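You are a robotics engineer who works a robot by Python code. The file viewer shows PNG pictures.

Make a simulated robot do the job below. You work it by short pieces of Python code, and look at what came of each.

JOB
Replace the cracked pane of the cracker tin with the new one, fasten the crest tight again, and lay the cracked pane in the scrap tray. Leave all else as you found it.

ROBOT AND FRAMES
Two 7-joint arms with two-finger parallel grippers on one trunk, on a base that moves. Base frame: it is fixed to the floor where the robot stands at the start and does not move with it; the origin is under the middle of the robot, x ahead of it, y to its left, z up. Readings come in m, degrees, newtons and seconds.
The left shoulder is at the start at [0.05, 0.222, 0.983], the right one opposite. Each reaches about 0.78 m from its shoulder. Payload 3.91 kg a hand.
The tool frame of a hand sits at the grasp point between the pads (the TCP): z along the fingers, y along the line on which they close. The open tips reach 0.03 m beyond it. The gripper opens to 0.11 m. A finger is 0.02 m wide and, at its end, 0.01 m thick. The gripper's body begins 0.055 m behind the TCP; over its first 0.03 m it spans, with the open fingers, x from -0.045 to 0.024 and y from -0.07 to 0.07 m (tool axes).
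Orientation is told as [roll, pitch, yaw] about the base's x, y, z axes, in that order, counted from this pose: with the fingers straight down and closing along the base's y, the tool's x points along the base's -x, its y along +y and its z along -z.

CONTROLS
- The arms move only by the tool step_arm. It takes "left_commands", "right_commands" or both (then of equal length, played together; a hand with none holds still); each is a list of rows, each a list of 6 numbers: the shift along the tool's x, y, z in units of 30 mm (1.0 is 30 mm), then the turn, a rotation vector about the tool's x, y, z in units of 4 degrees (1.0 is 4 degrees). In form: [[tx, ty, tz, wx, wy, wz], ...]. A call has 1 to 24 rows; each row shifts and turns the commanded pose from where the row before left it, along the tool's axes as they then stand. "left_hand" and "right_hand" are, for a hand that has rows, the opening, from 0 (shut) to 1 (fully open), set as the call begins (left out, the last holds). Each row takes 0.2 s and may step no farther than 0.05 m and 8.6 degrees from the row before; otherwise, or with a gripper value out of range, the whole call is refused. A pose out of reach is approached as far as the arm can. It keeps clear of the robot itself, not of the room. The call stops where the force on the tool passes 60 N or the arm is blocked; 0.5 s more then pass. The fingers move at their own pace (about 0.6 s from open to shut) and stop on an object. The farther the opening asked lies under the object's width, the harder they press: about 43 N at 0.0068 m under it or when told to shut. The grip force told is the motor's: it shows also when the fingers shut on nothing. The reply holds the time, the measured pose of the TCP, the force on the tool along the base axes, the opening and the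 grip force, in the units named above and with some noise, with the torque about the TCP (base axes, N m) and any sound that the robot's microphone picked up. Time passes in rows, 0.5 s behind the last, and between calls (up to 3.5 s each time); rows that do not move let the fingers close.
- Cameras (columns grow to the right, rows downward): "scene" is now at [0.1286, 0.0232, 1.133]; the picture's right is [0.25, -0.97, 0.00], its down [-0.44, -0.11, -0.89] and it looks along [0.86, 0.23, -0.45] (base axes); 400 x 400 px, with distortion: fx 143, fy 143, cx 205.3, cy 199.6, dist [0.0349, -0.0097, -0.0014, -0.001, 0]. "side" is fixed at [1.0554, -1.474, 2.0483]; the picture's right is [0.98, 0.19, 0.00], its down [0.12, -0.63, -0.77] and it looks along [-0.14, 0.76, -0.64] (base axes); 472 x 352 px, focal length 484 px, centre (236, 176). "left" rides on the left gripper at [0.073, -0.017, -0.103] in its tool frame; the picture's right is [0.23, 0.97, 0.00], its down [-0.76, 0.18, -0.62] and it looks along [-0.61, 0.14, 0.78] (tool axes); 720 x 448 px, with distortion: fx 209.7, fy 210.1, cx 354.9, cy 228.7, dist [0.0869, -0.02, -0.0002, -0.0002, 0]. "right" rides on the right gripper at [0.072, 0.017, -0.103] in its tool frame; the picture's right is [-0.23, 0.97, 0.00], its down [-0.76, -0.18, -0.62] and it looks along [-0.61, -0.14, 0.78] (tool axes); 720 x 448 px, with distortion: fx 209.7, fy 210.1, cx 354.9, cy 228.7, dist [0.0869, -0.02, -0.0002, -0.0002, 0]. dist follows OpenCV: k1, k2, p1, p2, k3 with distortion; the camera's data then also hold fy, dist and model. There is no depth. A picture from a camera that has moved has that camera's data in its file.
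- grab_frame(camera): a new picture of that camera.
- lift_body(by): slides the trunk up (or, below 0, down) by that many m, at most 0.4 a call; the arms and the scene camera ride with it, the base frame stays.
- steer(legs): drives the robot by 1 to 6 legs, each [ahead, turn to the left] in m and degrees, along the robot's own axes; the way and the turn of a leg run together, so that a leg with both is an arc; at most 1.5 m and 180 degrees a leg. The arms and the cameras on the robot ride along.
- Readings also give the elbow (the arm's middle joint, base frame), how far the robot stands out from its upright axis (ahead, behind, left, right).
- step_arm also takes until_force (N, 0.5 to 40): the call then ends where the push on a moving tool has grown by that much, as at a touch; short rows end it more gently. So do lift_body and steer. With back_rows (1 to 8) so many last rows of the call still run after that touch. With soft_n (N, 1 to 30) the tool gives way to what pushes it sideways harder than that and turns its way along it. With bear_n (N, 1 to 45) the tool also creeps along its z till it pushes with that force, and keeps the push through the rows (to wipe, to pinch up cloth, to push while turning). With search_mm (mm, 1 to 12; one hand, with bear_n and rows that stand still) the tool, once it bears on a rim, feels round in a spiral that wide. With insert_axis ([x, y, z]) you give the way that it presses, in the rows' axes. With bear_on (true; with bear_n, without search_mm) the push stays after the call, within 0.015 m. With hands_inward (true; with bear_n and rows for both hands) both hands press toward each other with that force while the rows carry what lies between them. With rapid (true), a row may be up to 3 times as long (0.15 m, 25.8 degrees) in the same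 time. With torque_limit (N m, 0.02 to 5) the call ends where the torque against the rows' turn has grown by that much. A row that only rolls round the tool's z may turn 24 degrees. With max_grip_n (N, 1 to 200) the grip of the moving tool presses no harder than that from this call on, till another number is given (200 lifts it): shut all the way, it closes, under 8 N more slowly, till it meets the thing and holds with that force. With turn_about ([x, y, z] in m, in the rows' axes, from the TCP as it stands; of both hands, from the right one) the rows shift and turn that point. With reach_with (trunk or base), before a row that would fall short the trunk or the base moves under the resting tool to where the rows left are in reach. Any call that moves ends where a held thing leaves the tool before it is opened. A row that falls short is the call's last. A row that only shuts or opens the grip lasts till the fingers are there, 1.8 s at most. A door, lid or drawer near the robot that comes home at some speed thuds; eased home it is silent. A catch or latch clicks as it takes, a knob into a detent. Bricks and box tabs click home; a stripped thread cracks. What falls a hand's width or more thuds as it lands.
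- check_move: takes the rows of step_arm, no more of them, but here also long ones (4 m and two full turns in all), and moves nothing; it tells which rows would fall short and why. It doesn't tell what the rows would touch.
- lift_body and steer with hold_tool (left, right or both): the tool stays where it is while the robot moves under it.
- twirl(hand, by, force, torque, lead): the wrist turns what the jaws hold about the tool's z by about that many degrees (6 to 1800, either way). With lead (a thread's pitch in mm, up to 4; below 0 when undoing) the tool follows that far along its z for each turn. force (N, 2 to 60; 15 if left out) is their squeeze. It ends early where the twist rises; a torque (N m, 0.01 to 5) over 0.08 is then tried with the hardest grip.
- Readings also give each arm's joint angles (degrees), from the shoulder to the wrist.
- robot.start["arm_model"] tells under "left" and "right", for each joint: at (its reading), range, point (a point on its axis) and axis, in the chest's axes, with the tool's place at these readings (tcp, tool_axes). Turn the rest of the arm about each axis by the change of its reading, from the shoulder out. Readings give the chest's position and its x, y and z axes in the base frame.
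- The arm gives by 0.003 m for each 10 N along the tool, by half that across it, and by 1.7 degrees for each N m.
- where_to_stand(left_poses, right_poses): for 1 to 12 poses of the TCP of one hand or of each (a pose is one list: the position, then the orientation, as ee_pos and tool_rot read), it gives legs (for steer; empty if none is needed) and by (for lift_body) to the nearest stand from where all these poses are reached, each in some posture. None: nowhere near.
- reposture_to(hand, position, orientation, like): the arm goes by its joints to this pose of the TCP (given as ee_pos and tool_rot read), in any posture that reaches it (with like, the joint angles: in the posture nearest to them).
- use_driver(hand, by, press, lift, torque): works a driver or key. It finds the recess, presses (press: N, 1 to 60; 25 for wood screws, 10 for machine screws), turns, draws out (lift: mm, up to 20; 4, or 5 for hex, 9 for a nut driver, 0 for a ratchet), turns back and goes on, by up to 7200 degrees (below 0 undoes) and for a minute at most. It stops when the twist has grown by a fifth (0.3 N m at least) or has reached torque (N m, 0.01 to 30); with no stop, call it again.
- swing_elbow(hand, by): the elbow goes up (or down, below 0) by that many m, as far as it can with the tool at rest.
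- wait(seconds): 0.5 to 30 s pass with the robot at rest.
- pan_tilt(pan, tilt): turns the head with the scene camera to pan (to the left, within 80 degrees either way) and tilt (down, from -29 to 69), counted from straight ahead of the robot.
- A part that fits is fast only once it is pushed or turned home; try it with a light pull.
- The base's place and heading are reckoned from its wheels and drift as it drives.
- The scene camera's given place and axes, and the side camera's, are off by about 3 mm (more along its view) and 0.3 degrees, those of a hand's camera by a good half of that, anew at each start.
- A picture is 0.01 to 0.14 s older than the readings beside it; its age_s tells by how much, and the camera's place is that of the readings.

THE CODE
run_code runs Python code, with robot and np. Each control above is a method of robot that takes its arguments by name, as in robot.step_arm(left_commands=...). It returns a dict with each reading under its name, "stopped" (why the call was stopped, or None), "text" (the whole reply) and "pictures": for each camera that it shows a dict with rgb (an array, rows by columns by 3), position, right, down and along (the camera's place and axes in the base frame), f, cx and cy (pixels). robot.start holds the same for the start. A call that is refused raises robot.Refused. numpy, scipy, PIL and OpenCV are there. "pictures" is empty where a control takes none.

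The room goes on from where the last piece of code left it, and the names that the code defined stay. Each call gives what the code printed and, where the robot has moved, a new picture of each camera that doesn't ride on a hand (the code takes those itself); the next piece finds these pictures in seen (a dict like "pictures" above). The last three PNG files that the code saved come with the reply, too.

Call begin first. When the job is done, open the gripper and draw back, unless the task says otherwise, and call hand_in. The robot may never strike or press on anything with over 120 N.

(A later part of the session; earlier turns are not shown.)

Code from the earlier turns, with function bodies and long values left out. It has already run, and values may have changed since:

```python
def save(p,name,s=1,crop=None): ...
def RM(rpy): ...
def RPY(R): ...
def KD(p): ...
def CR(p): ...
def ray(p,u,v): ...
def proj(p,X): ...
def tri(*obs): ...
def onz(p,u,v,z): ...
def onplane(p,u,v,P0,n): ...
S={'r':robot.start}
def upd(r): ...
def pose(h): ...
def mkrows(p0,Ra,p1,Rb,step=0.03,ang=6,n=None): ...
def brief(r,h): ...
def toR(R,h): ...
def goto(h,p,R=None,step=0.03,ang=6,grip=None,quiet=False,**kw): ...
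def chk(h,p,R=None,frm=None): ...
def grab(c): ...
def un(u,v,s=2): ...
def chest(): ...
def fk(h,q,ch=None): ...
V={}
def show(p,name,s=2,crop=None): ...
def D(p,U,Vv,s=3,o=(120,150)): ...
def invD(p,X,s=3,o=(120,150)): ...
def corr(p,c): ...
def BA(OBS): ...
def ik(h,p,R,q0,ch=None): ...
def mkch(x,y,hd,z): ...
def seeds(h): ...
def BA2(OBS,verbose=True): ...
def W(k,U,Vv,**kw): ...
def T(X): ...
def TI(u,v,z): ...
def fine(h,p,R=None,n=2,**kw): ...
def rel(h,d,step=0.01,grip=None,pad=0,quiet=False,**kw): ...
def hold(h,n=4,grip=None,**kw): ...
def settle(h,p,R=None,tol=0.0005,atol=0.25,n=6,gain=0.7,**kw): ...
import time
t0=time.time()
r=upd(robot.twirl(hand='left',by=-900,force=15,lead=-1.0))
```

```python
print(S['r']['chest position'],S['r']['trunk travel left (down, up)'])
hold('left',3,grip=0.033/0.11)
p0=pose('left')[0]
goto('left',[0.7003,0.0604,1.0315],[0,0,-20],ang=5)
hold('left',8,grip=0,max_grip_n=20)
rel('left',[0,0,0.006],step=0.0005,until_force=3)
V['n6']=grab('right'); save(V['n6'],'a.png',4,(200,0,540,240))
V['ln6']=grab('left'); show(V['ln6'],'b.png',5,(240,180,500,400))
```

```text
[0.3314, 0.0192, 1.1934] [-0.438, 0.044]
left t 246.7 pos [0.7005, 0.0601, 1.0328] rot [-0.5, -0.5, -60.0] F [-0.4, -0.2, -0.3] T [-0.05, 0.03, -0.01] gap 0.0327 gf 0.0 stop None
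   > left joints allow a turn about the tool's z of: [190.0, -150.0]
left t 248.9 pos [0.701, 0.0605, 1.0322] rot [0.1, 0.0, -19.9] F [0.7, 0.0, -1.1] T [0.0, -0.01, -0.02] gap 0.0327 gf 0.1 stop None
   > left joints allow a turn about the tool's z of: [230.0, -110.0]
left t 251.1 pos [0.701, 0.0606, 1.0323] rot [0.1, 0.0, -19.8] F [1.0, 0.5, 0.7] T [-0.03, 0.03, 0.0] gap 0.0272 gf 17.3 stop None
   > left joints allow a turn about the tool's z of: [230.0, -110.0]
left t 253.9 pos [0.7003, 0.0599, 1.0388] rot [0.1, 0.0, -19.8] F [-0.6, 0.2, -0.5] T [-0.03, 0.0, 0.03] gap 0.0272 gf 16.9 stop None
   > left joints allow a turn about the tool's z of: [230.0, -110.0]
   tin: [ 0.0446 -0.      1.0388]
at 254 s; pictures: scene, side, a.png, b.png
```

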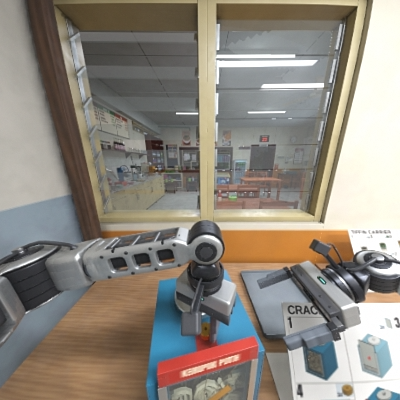

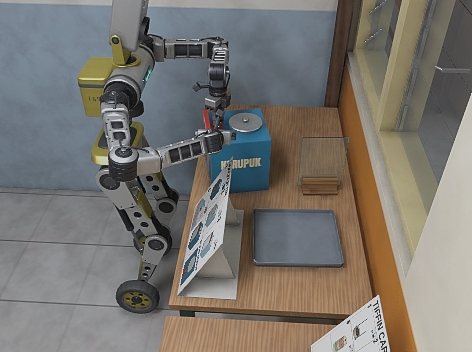

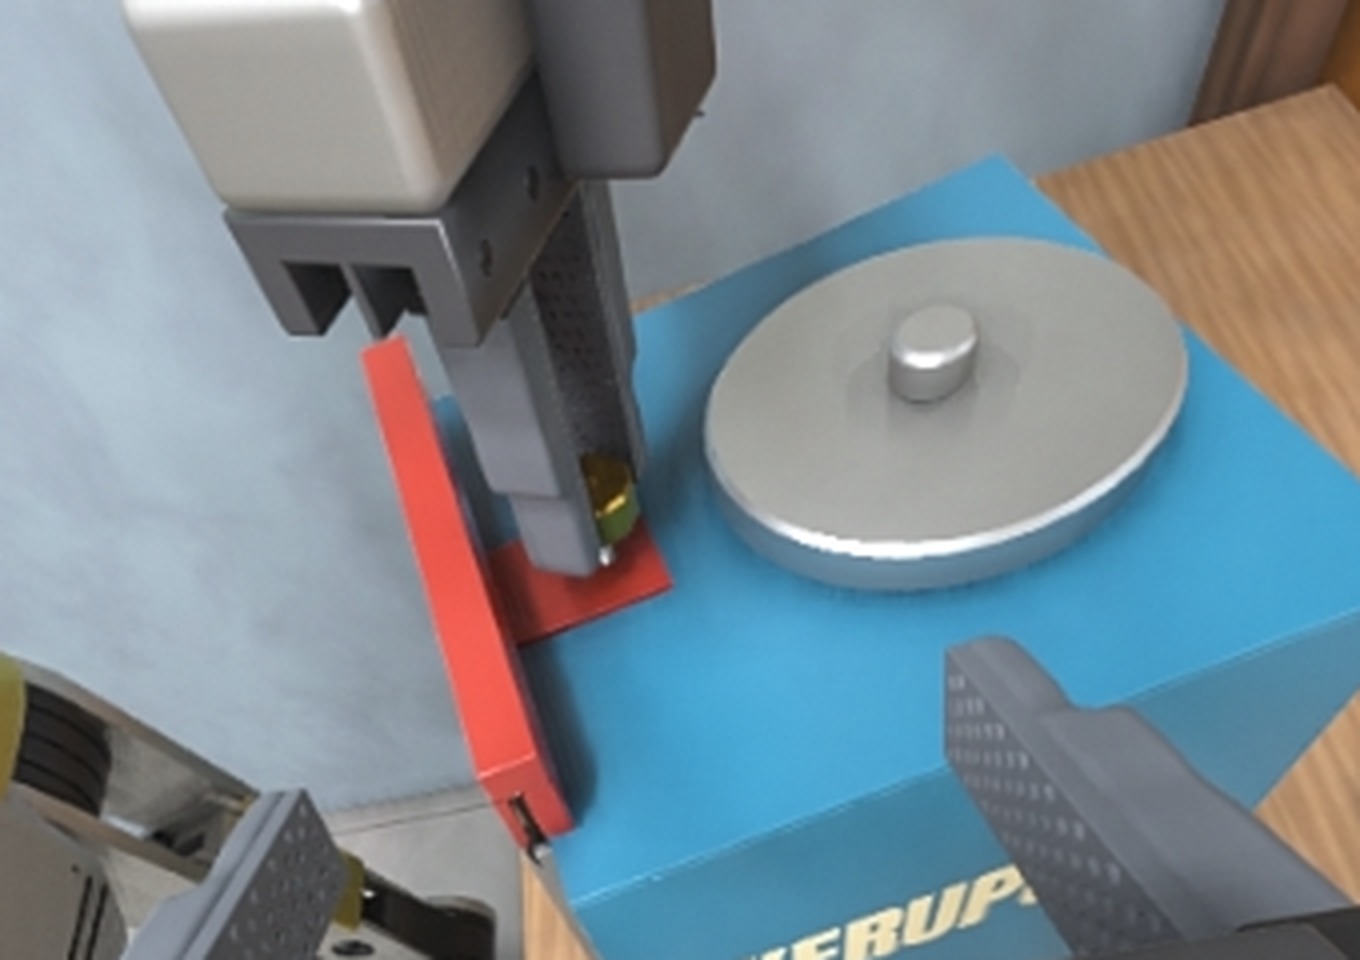

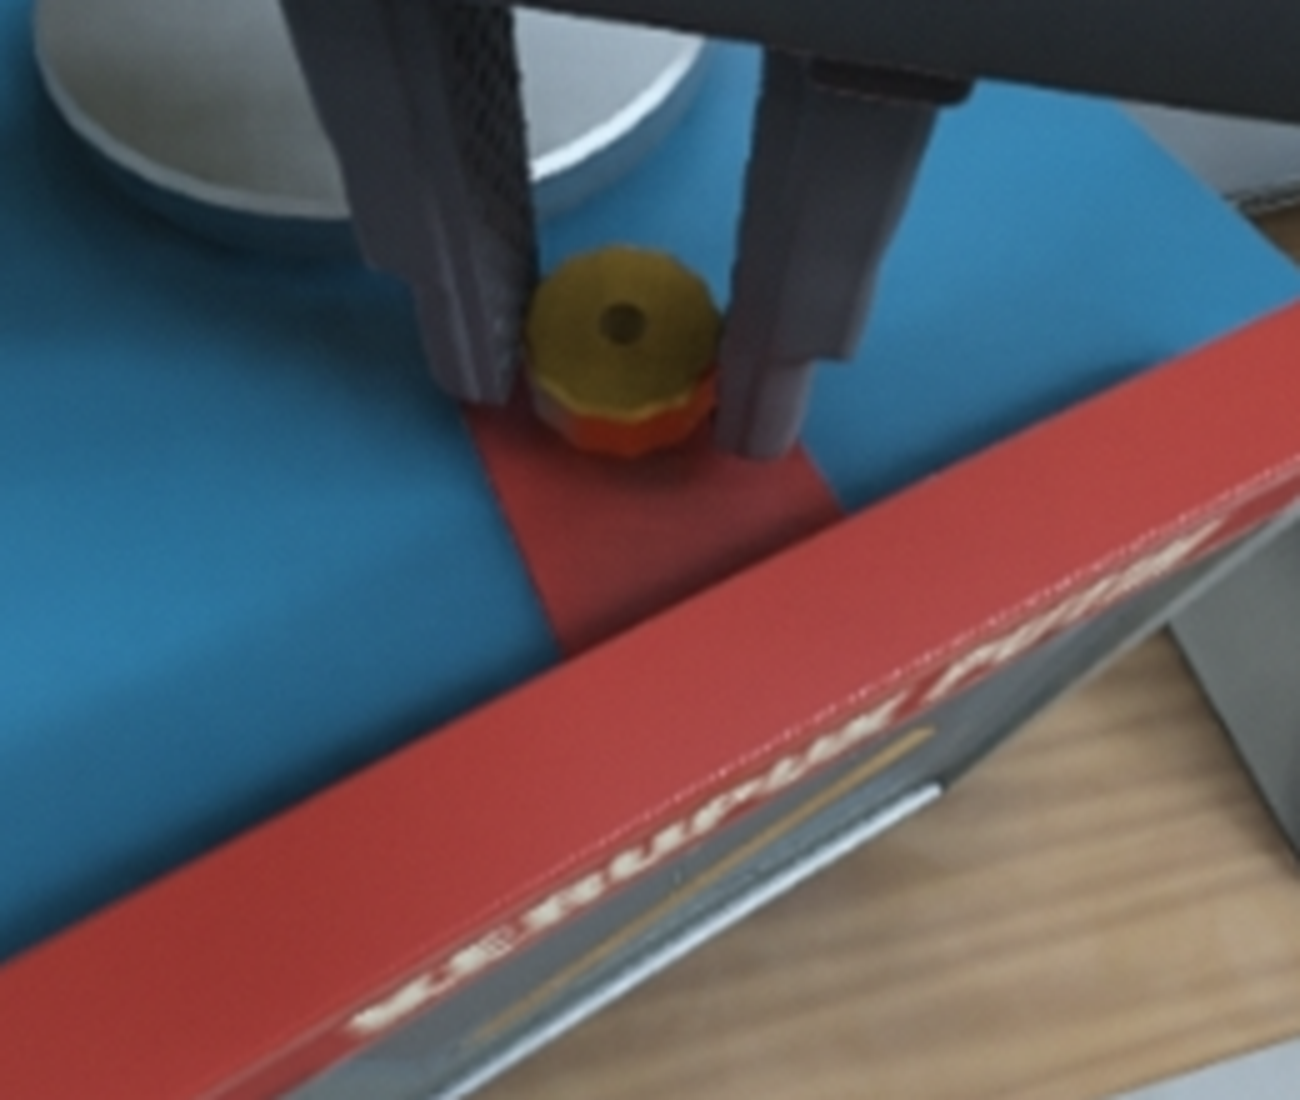

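```python
rel('left',[0,0,0.02],step=0.002,until_force=3)
V['n7']=grab('right'); save(V['n7'],'a.png',4,(200,0,540,240))
goto('left',TI(0.062,0.082,1.06),[0,0,18.8],step=0.015,ang=5)
rel('left',[0,0,-0.026],step=0.005)
r=rel('left',[0,0,-0.014],step=0.0007,until_force=2)
V['ln7']=grab('left'); show(V['ln7'],'b.png',5,(240,180,500,400))
```

```text
left t 256.9 pos [0.701, 0.0605, 1.0583] rot [0.1, 0.0, -19.8] F [0.1, -0.4, -0.5] T [0.0, 0.0, -0.01] gap 0.0272 gf 17.3 stop None
   > left joints allow a turn about the tool's z of: [230.0, -110.0]
   tin: [0.0455 0.0003 1.0583]
left t 258.9 pos [0.6898, 0.1435, 1.06] rot [-0.1, 0.1, 18.5] F [0.6, 1.4, -0.3] T [0.0, -0.02, -0.03] gap 0.0272 gf 17.0 stop None
   > left joints allow a turn about the tool's z of: [260.0, -80.0]
left t 260.4 pos [0.6892, 0.1436, 1.0346] rot [-0.1, 0.0, 18.5] F [-0.3, 0.1, -1.0] T [-0.01, -0.04, -0.05] gap 0.0272 gf 16.9 stop None
   > left joints allow a turn about the tool's z of: [260.0, -70.0]
   tin: [0.0611 0.0828 1.0346]
left t 263.9 pos [0.6893, 0.1429, 1.0251] rot [-0.1, 0.0, 18.5] F [0.1, -0.3, -0.4] T [0.01, 0.02, -0.03] gap 0.0272 gf 16.3 stop stopped in row 15 (left hand): the force on the tool changed by as much as was asked; the commanded pose now lies on the row's line, as far along as the tool got
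   > left joints allow a turn about the tool's z of: [260.0, -70.0]
   > stopped in row 15 (left hand): the force on the tool changed by as much as was asked; the commanded pose now lies on the row's line, as far along as the tool got
   tin: [0.0609 0.0821 1.0251]
at 264 s; pictures: scene, side, a.png, b.png
```

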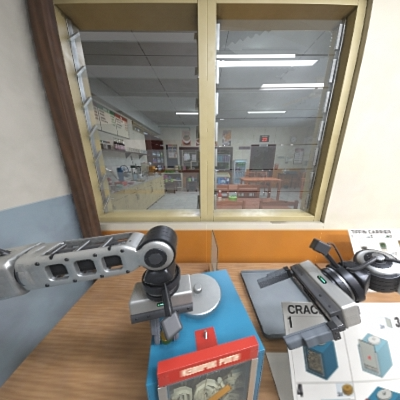

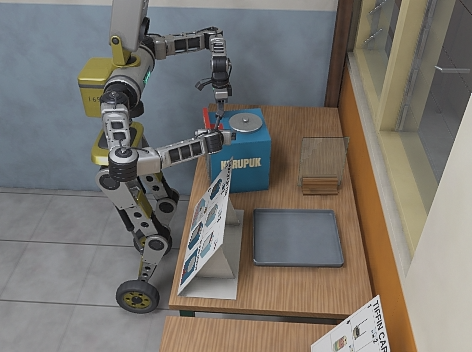

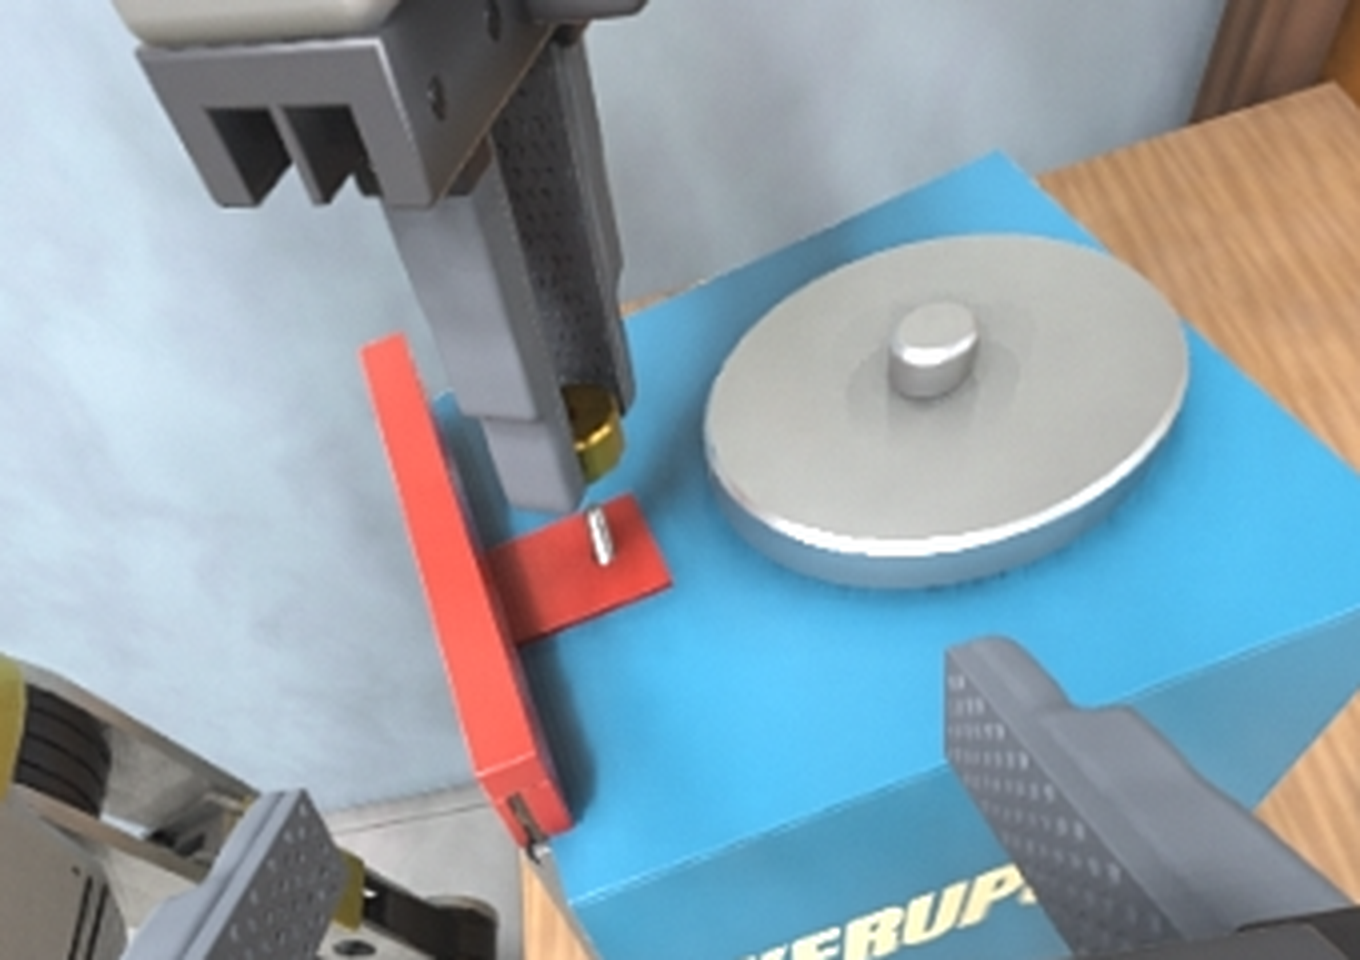

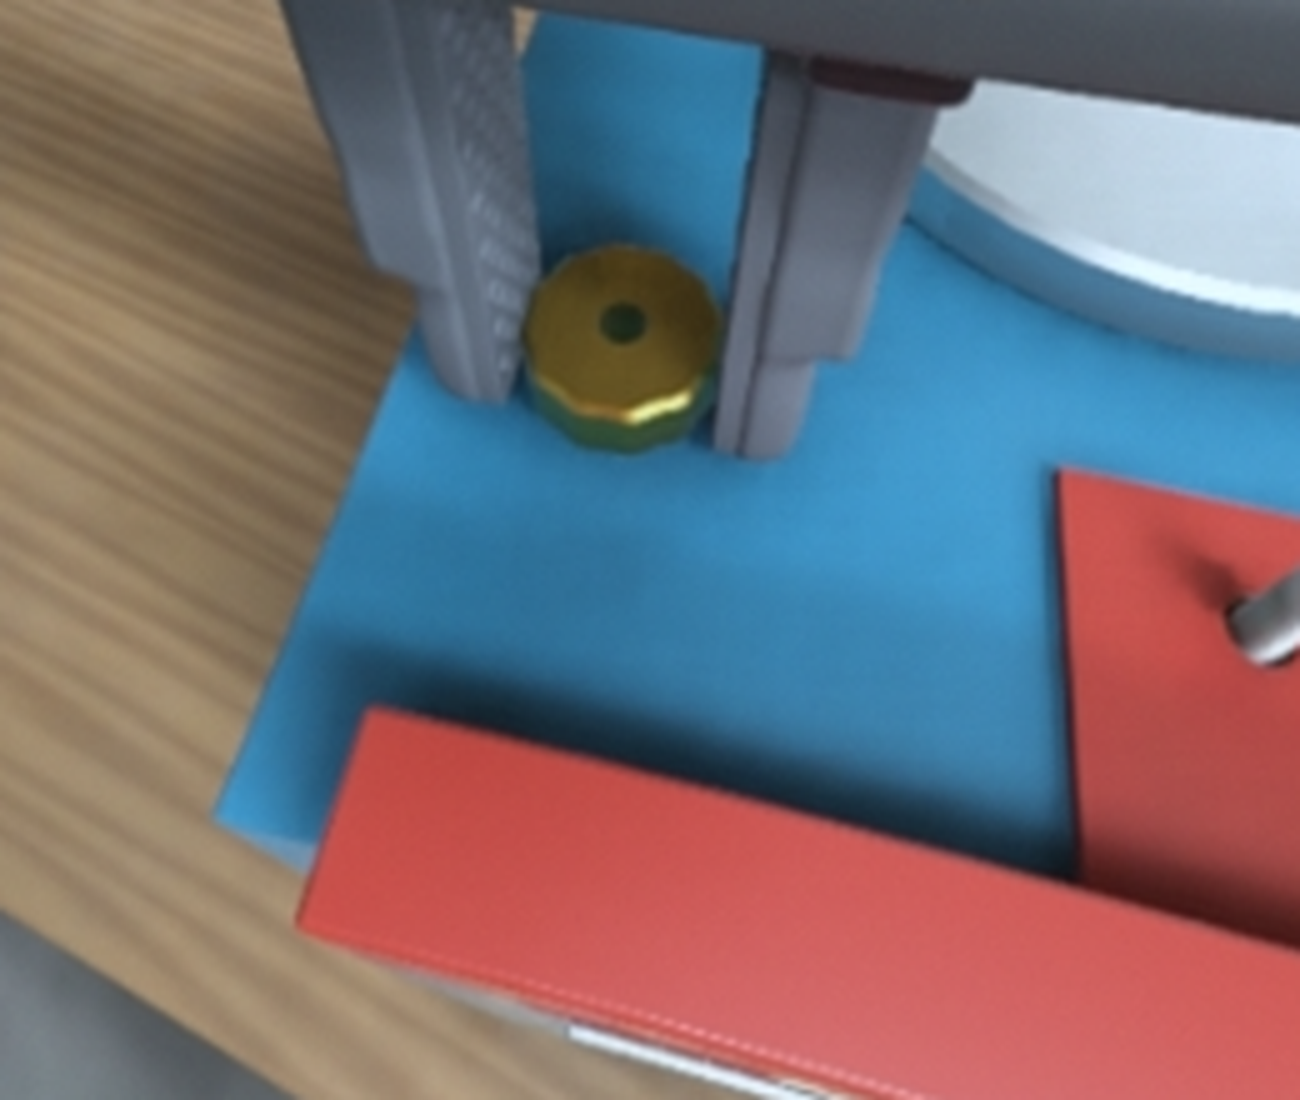

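```python
NUTP=pose('left')
hold('left',4,grip=0.04/0.11)
rel('left',[0,0,0.05],step=0.01)
goto('left',TI(-0.0004,0,1.075),[0,0,-71.2],grip=0.034/0.11,ang=7)
V['lc0']=grab('left')
rel('left',TI(-0.0004,0,1.032)-pose('left')[0],step=0.005,until_force=3)
V['lc1']=grab('left'); show(V['lc0'],'a.png',3,(120,150,600,448)); show(V['lc1'],'b.png',3,(120,150,600,448))
V['c1']=grab('right'); save(V['c1'],'c.png',4,(200,0,540,240))
```

```text
left t 264.8 pos [0.6893, 0.1429, 1.0251] rot [-0.1, 0.0, 18.5] F [0.2, 0.1, 0.2] T [-0.01, 0.0, -0.02] gap 0.0401 gf 0.0 stop None
   > left joints allow a turn about the tool's z of: [260.0, -70.0]
left t 266.5 pos [0.6904, 0.1439, 1.0753] rot [-0.1, 0.0, 18.5] F [-0.9, 0.6, 1.0] T [0.0, 0.02, 0.03] gap 0.0401 gf 0.0 stop None
   > left joints allow a turn about the tool's z of: [260.0, -80.0]
   tin: [0.0623 0.0827 1.0753]
left t 269.6 pos [0.6573, 0.0446, 1.0753] rot [0.0, 0.0, -71.3] F [0.1, 0.1, 0.8] T [0.01, 0.03, -0.03] gap 0.0334 gf 0.1 stop None
   > left joints allow a turn about the tool's z of: [190.0, -190.0]
left t 271.7 pos [0.6564, 0.0447, 1.0321] rot [0.1, 0.0, -71.2] F [0.6, -0.4, -0.7] T [0.0, -0.02, 0.05] gap 0.0334 gf 0.0 stop None
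   > left joints allow a turn about the tool's z of: [190.0, -150.0]
   tin: [-0.0018 -0.0003  1.0321]
at 272 s; pictures: scene, side, a.png, b.png, c.png
```

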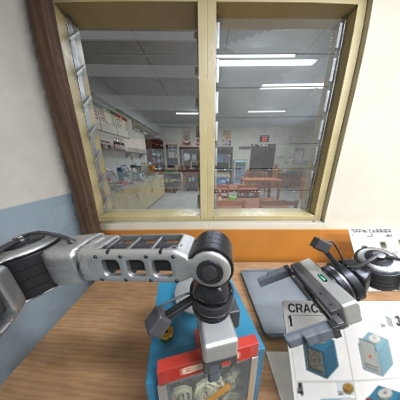

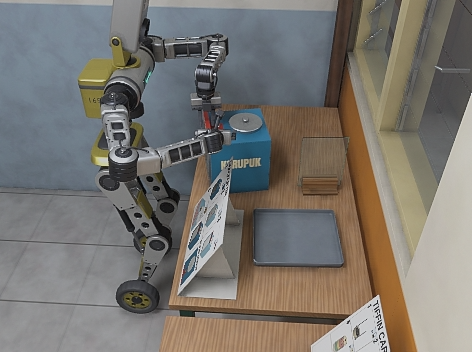

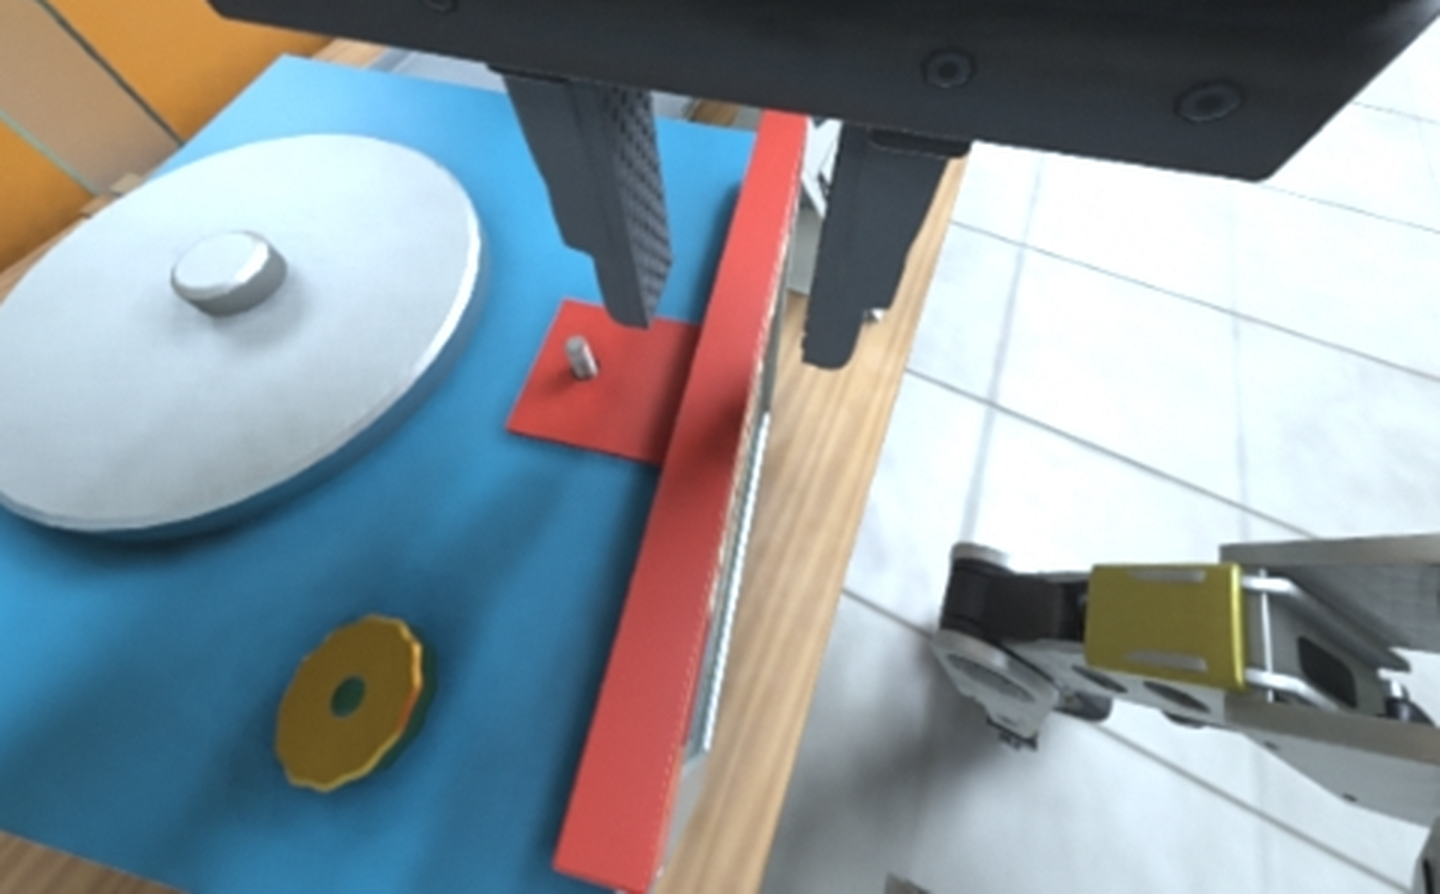

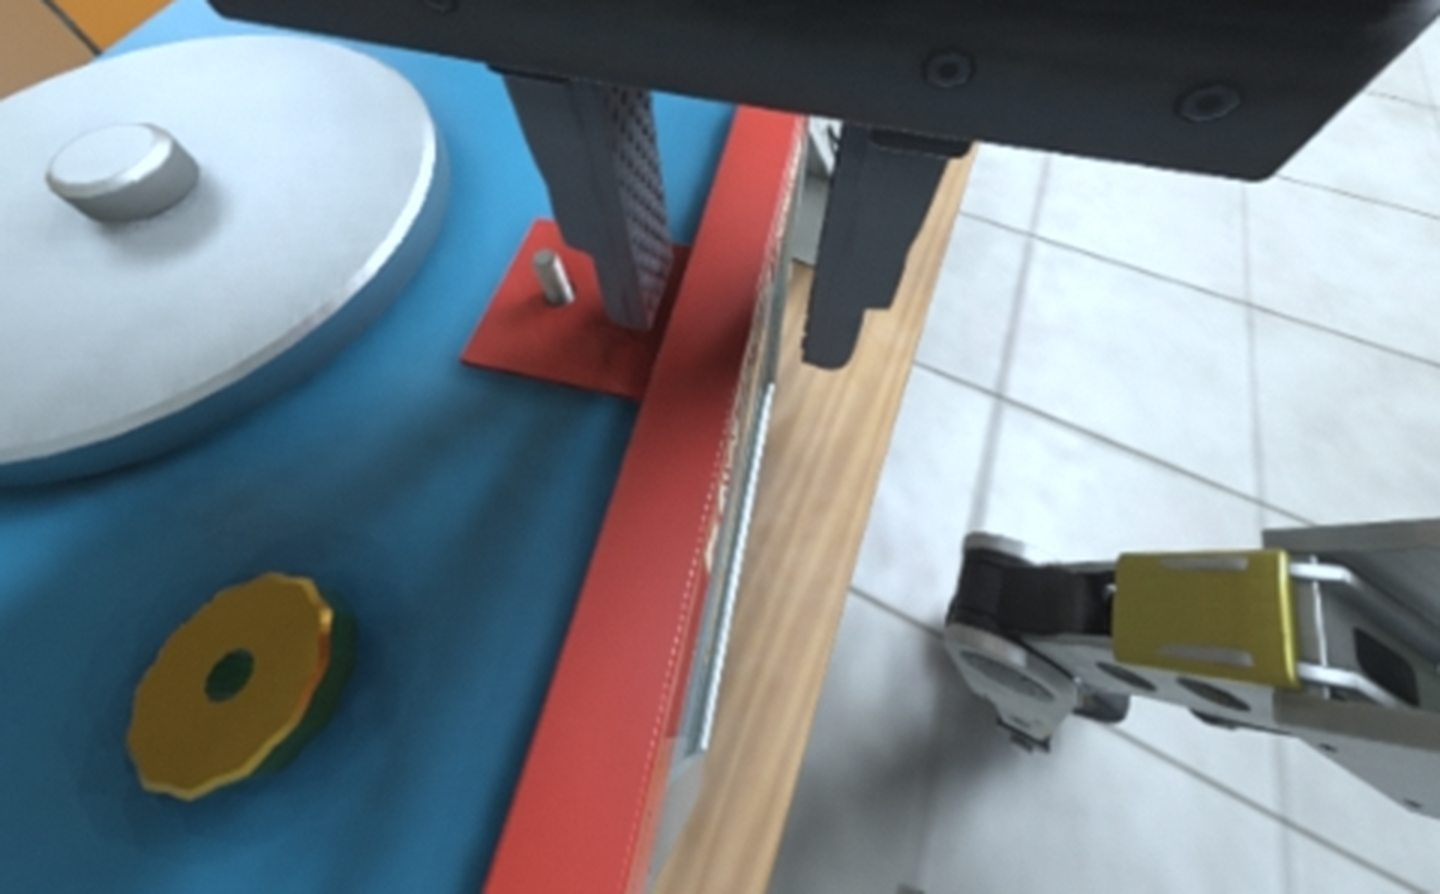

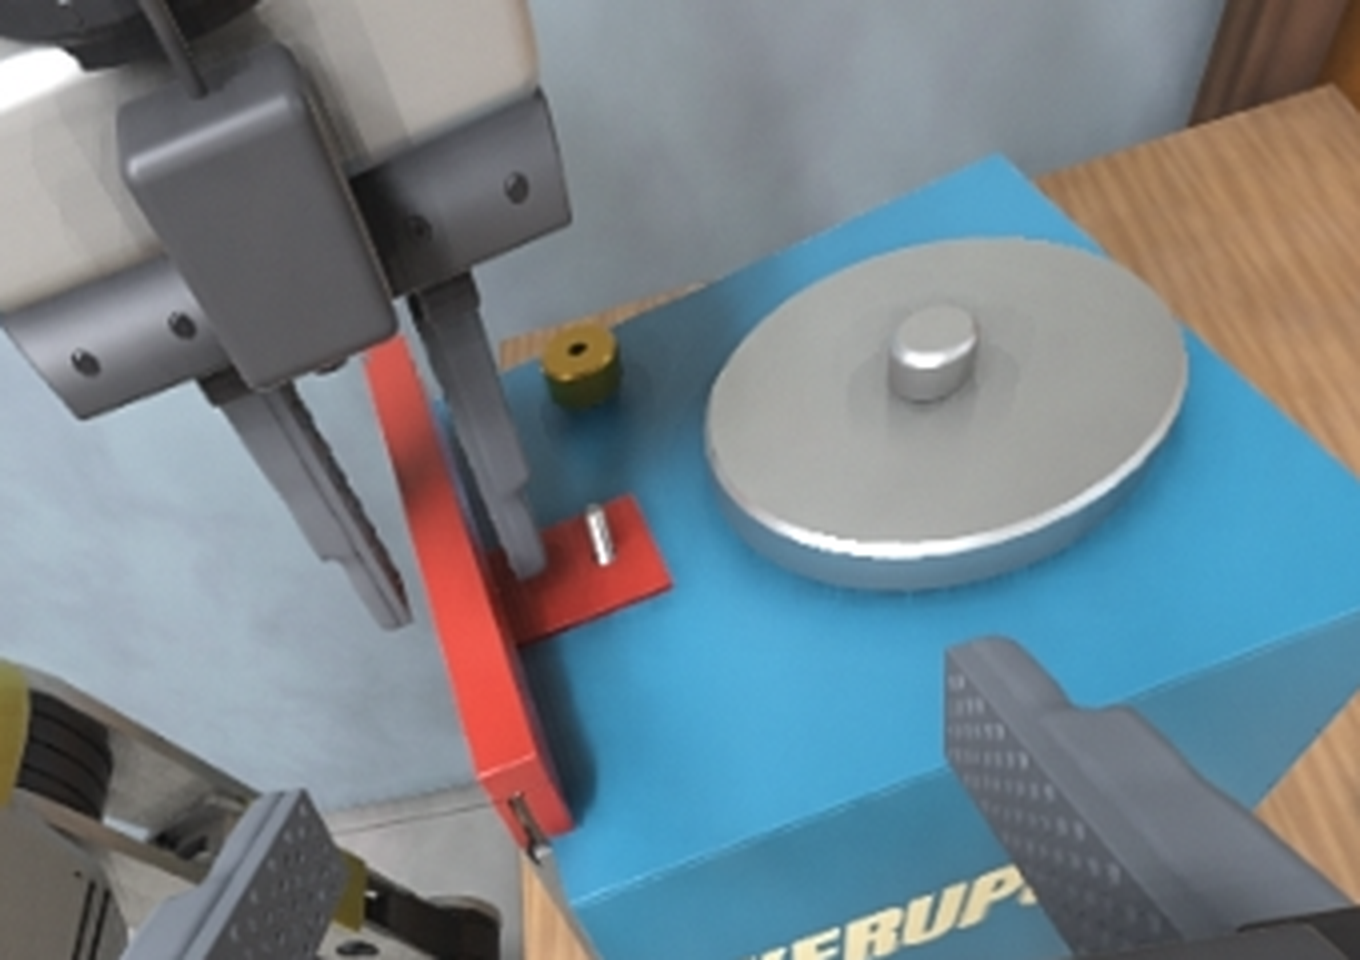

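```python
settle('left',TI(-0.0003,0,1.032),[0,0,-71.2],tol=0.0007)
hold('left',9,grip=0,max_grip_n=20)
CRP=pose('left'); V['lc2']=grab('left')
rel('left',[0,0,0.008],step=0.001,until_force=6)
V['lc3']=grab('left'); show(V['lc3'],'b.png',3,(120,150,600,448))
V['c2']=grab('right'); save(V['c2'],'c.png',4,(200,0,540,240))
```

```text
settle [0.9 0.3 1.1] [0.1, 0.0, -71.2]
   settle [-0.2  1.  -1.6] [0.1, 0.0, -71.2]
   settle [ 0.1 -0.9 -0.6] [0.0, 0.0, -71.3]
   settle [ 0.2 -0.9 -0.5] [0.1, 0.0, -71.2]
   settle [-0.6  0.8  0.5] [-0.6, 0.1, -71.2]
   settle [-0.9  0.8  0.2] [-0.1, 0.2, -71.1]
left t 277.9 pos [0.6569, 0.0463, 1.0322] rot [-0.1, 0.2, -71.1] F [-1.0, -0.3, -0.3] T [0.03, 0.01, 0.0] gap 0.0156 gf 17.0 stop None
   > left joints allow a turn about the tool's z of: [190.0, -150.0]
left t 280.1 pos [0.6579, 0.0446, 1.0412] rot [-0.1, 0.2, -71.1] F [0.2, 0.5, -1.1] T [-0.04, -0.03, -0.01] gap 0.0156 gf 16.8 stop None
   > left joints allow a turn about the tool's z of: [190.0, -150.0]
   tin: [-0.0005 -0.0008  1.0412]
at 280 s; pictures: scene, side, b.png, c.png
```

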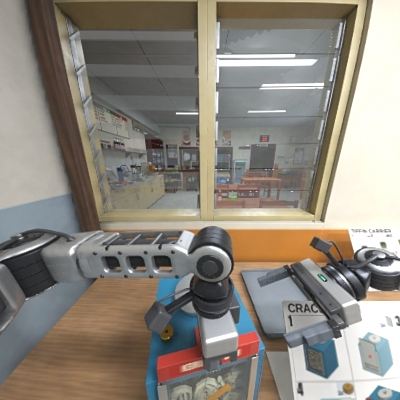

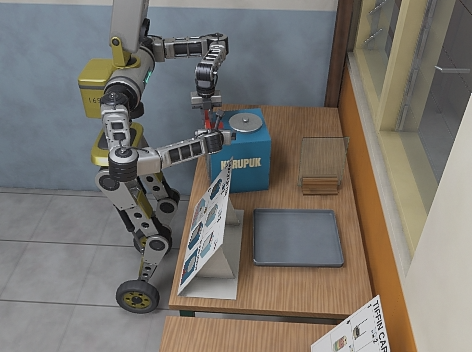

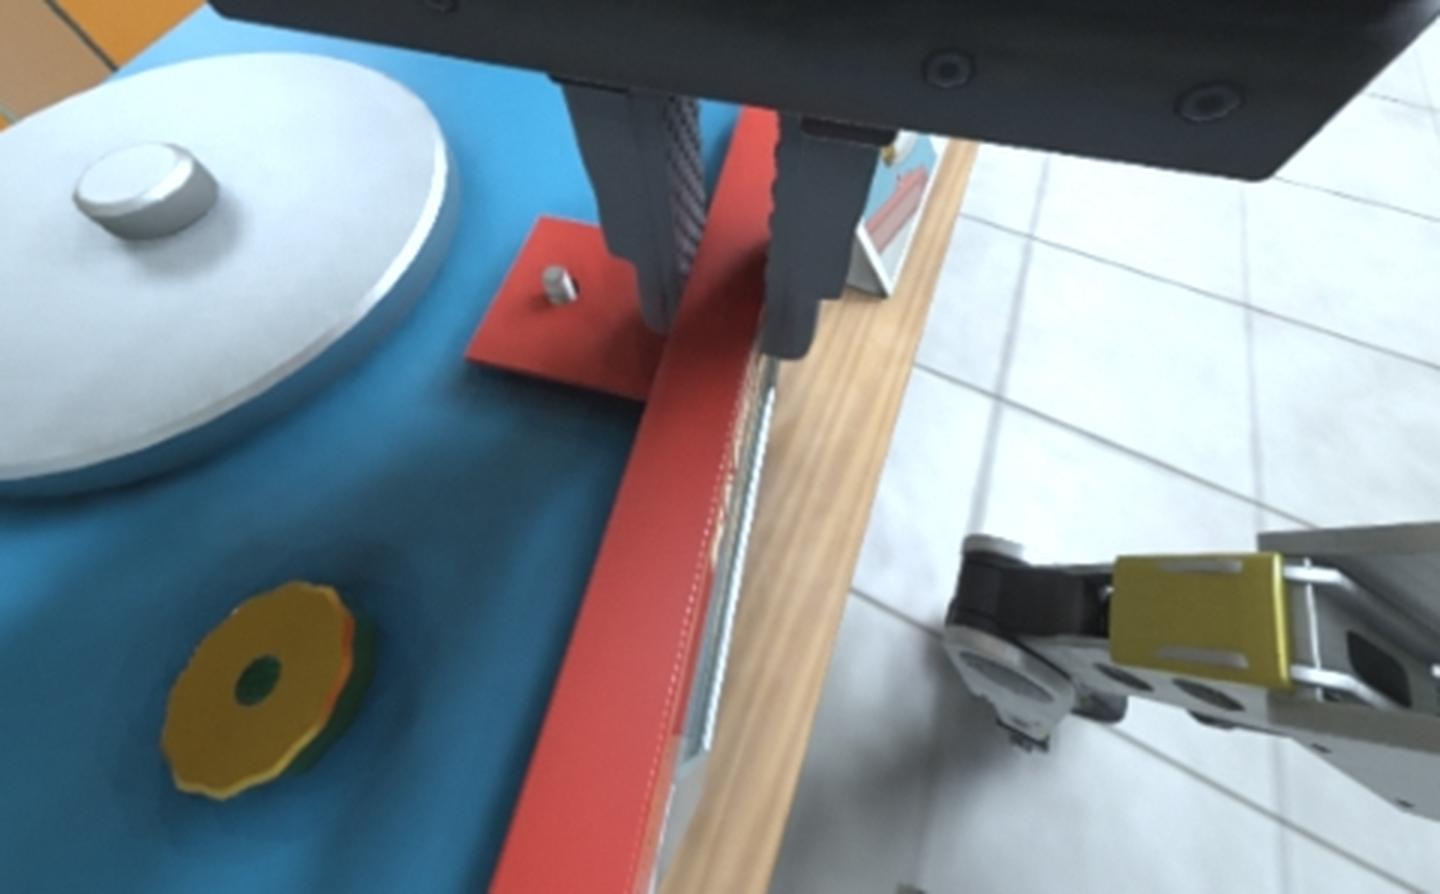

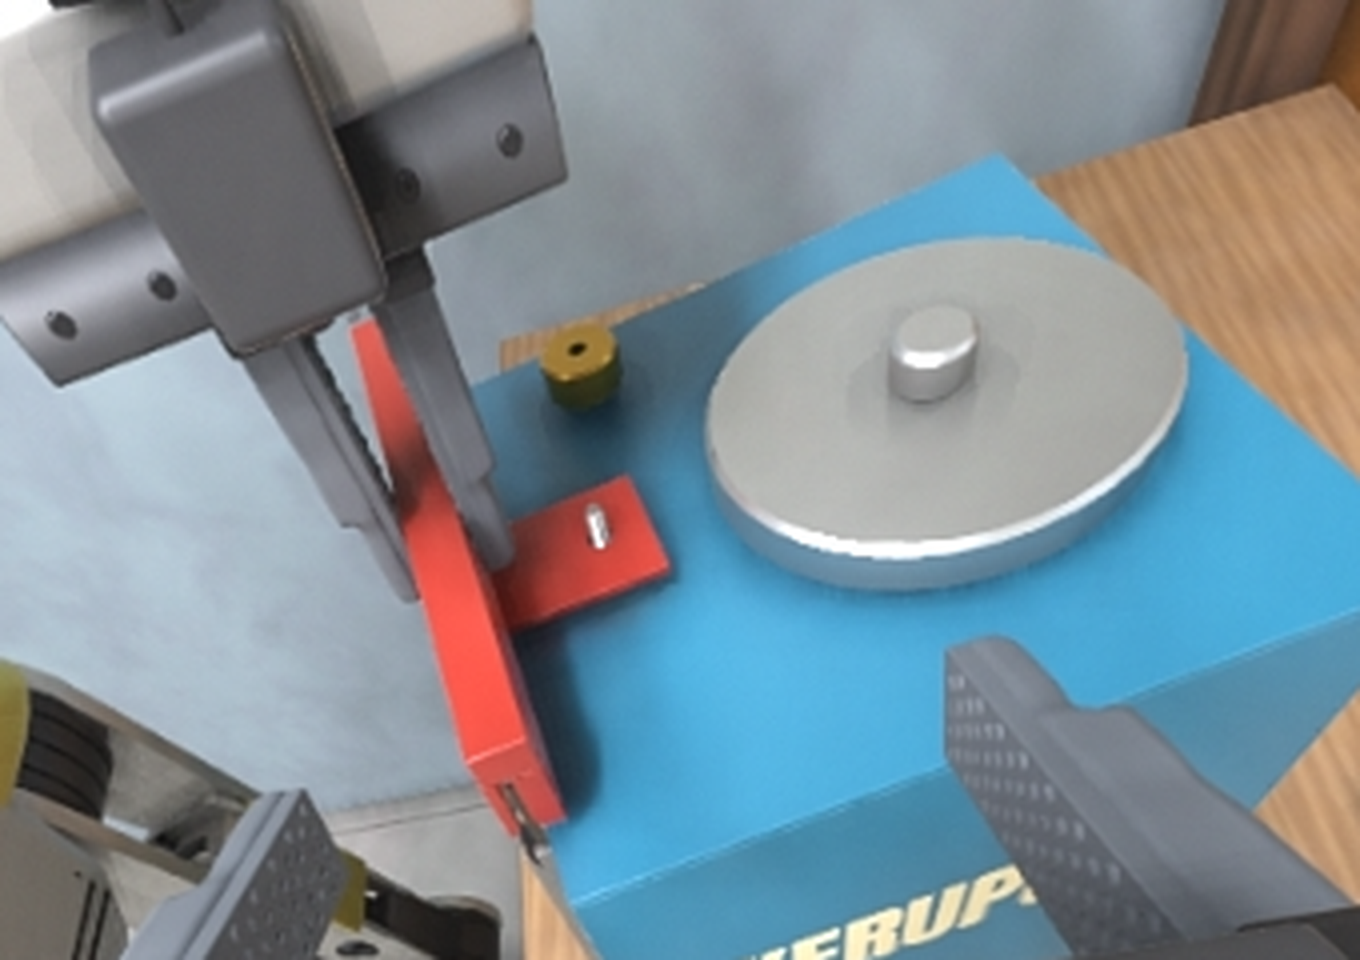

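```python
rel('left',[0,0,0.013],step=0.002,until_force=6); V['lc4']=grab('left')
rel('left',[0,0,0.010],step=0.002,until_force=6); V['lc5']=grab('left'); V['c3']=grab('right')
rel('left',[0,0,0.04],step=0.005,until_force=6)
goto('left',[0.66,0.39,1.10],[0,0,-71.2])
c=chk('left',[0.68,0.39,0.78])
goto('left',[0.68,0.39,0.81])
print(S['r']['left_elbow'],S['r']['left_joint angles'])
V['lc6']=grab('left'); show(V['lc6'],'b.png',2)
V['c4']=grab('right'); save(V['c4'],'c.png',4,(200,0,540,240))
```

```text
left t 281.8 pos [0.6587, 0.0457, 1.0545] rot [-0.1, 0.2, -71.1] F [-0.1, 0.4, -2.1] T [0.02, -0.05, -0.01] gap 0.0156 gf 17.1 stop None
   > left joints allow a turn about the tool's z of: [190.0, -150.0]
   tin: [ 0.0007 -0.0001  1.0545]
left t 283.4 pos [0.6573, 0.047, 1.0632] rot [-0.2, 0.2, -71.1] F [0.2, 0.1, -1.6] T [0.02, -0.01, 0.02] gap 0.0156 gf 16.6 stop None
   > left joints allow a turn about the tool's z of: [190.0, -150.0]
   tin: [-0.0003  0.0016  1.0632]
left t 285.6 pos [0.6578, 0.0472, 1.103] rot [-0.1, 0.2, -71.1] F [0.2, 0.5, -1.1] T [-0.02, 0.0, 0.01] gap 0.0156 gf 16.4 stop None
   > left joints allow a turn about the tool's z of: [190.0, -190.0]
   tin: [0.0003 0.0016 1.103 ]
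left t 288.6 pos [0.6609, 0.3892, 1.099] rot [-0.1, 0.2, -71.2] F [-0.7, -0.1, -2.0] T [0.01, 0.01, 0.04] gap 0.0156 gf 16.6 stop None
   > left joints allow a turn about the tool's z of: [130.0, -200.0]
every row is in reach
left t 291.1 pos [0.6804, 0.3876, 0.8114] rot [0.3, 0.0, -71.3] F [0.2, 0.7, -1.2] T [0.03, 0.0, -0.01] gap 0.0156 gf 17.2 stop None
   > left joints allow a turn about the tool's z of: [130.0, -210.0]
[0.4544, 0.5194, 1.13] [62.2, 63.8, -93.6, 100.3, 71.3, -64.5, -36.8]
at 291 s; pictures: scene, side, b.png, c.png
```

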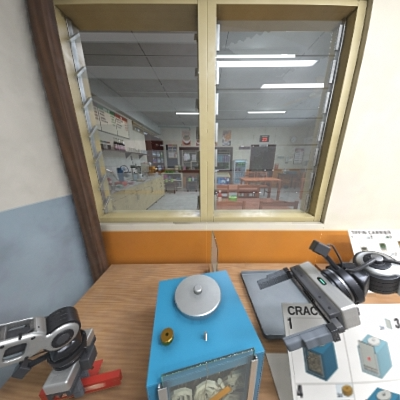

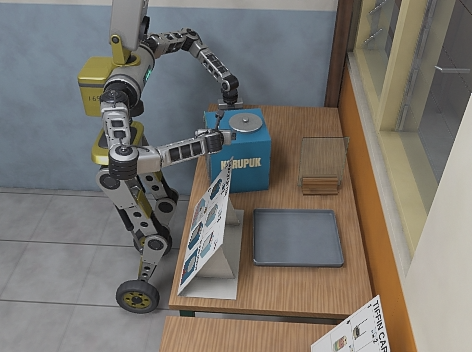

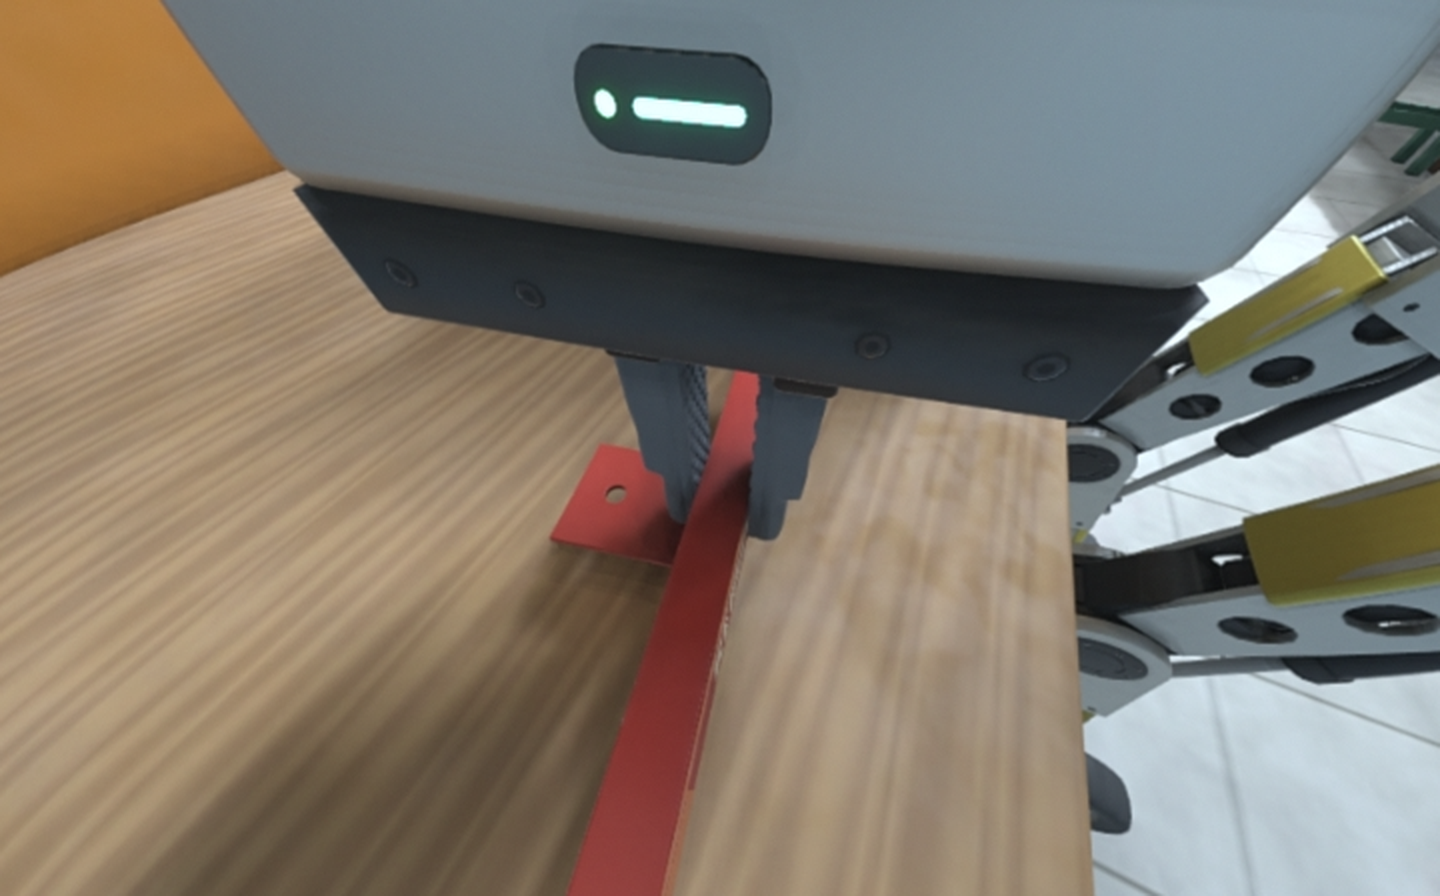

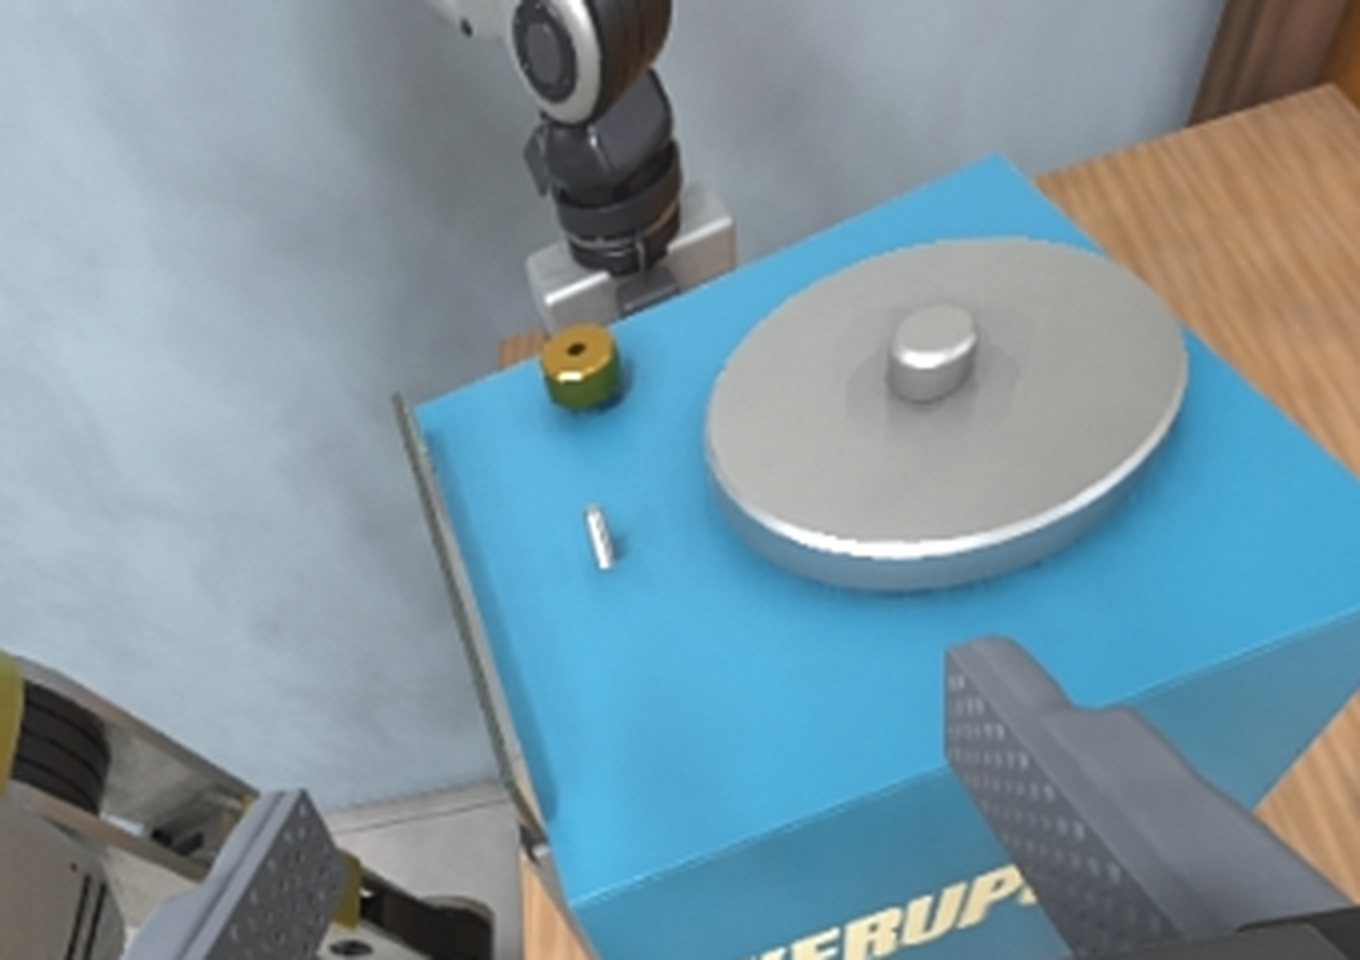

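```python
rel('left',[0,0,-0.02],step=0.005,until_force=3)
r=rel('left',[0,0,-0.02],step=0.001,until_force=2.5)
CRT=pose('left')
if r['stopped']:
    hold('left',4,grip=0.04/0.11); V['lc7']=grab('left')
    rel('left',[0,0,0.06],step=0.01); V['lc8']=grab('left'); show(V['lc8'],'a.png',2)
```

```text
left t 292.4 pos [0.6811, 0.3889, 0.7903] rot [0.3, 0.0, -71.3] F [-0.2, 0.0, -1.4] T [0.03, 0.0, 0.05] gap 0.0156 gf 16.8 stop None
   > left joints allow a turn about the tool's z of: [130.0, -210.0]
   tin: [0.1325 0.3176 0.7903]
left t 295.2 pos [0.6821, 0.3892, 0.7837] rot [0.3, 0.1, -71.2] F [0.3, -0.1, 0.4] T [0.03, 0.03, 0.04] gap 0.0156 gf 17.0 stop stopped in row 11 (left hand): the force on the tool changed by as much as was asked; the commanded pose now lies on the row's line, as far along as the tool got
   > left joints allow a turn about the tool's z of: [130.0, -210.0]
   > stopped in row 11 (left hand): the force on the tool changed by as much as was asked; the commanded pose now lies on the row's line, as far along as the tool got
   tin: [0.1335 0.3176 0.7837]
left t 296.3 pos [0.6821, 0.3892, 0.7836] rot [0.3, 0.1, -71.2] F [0.3, 0.7, 0.2] T [0.01, -0.03, 0.04] gap 0.0401 gf 0.0 stop None
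   > left joints allow a turn about the tool's z of: [130.0, -210.0]
left t 297.9 pos [0.681, 0.3896, 0.8423] rot [0.3, 0.1, -71.3] F [-0.1, -0.5, 0.6] T [-0.03, -0.01, -0.01] gap 0.0401 gf 0.0 stop None
   > left joints allow a turn about the tool's z of: [130.0, -210.0]
   tin: [0.1326 0.3183 0.8423]
at 298 s; pictures: scene, side, a.png
```

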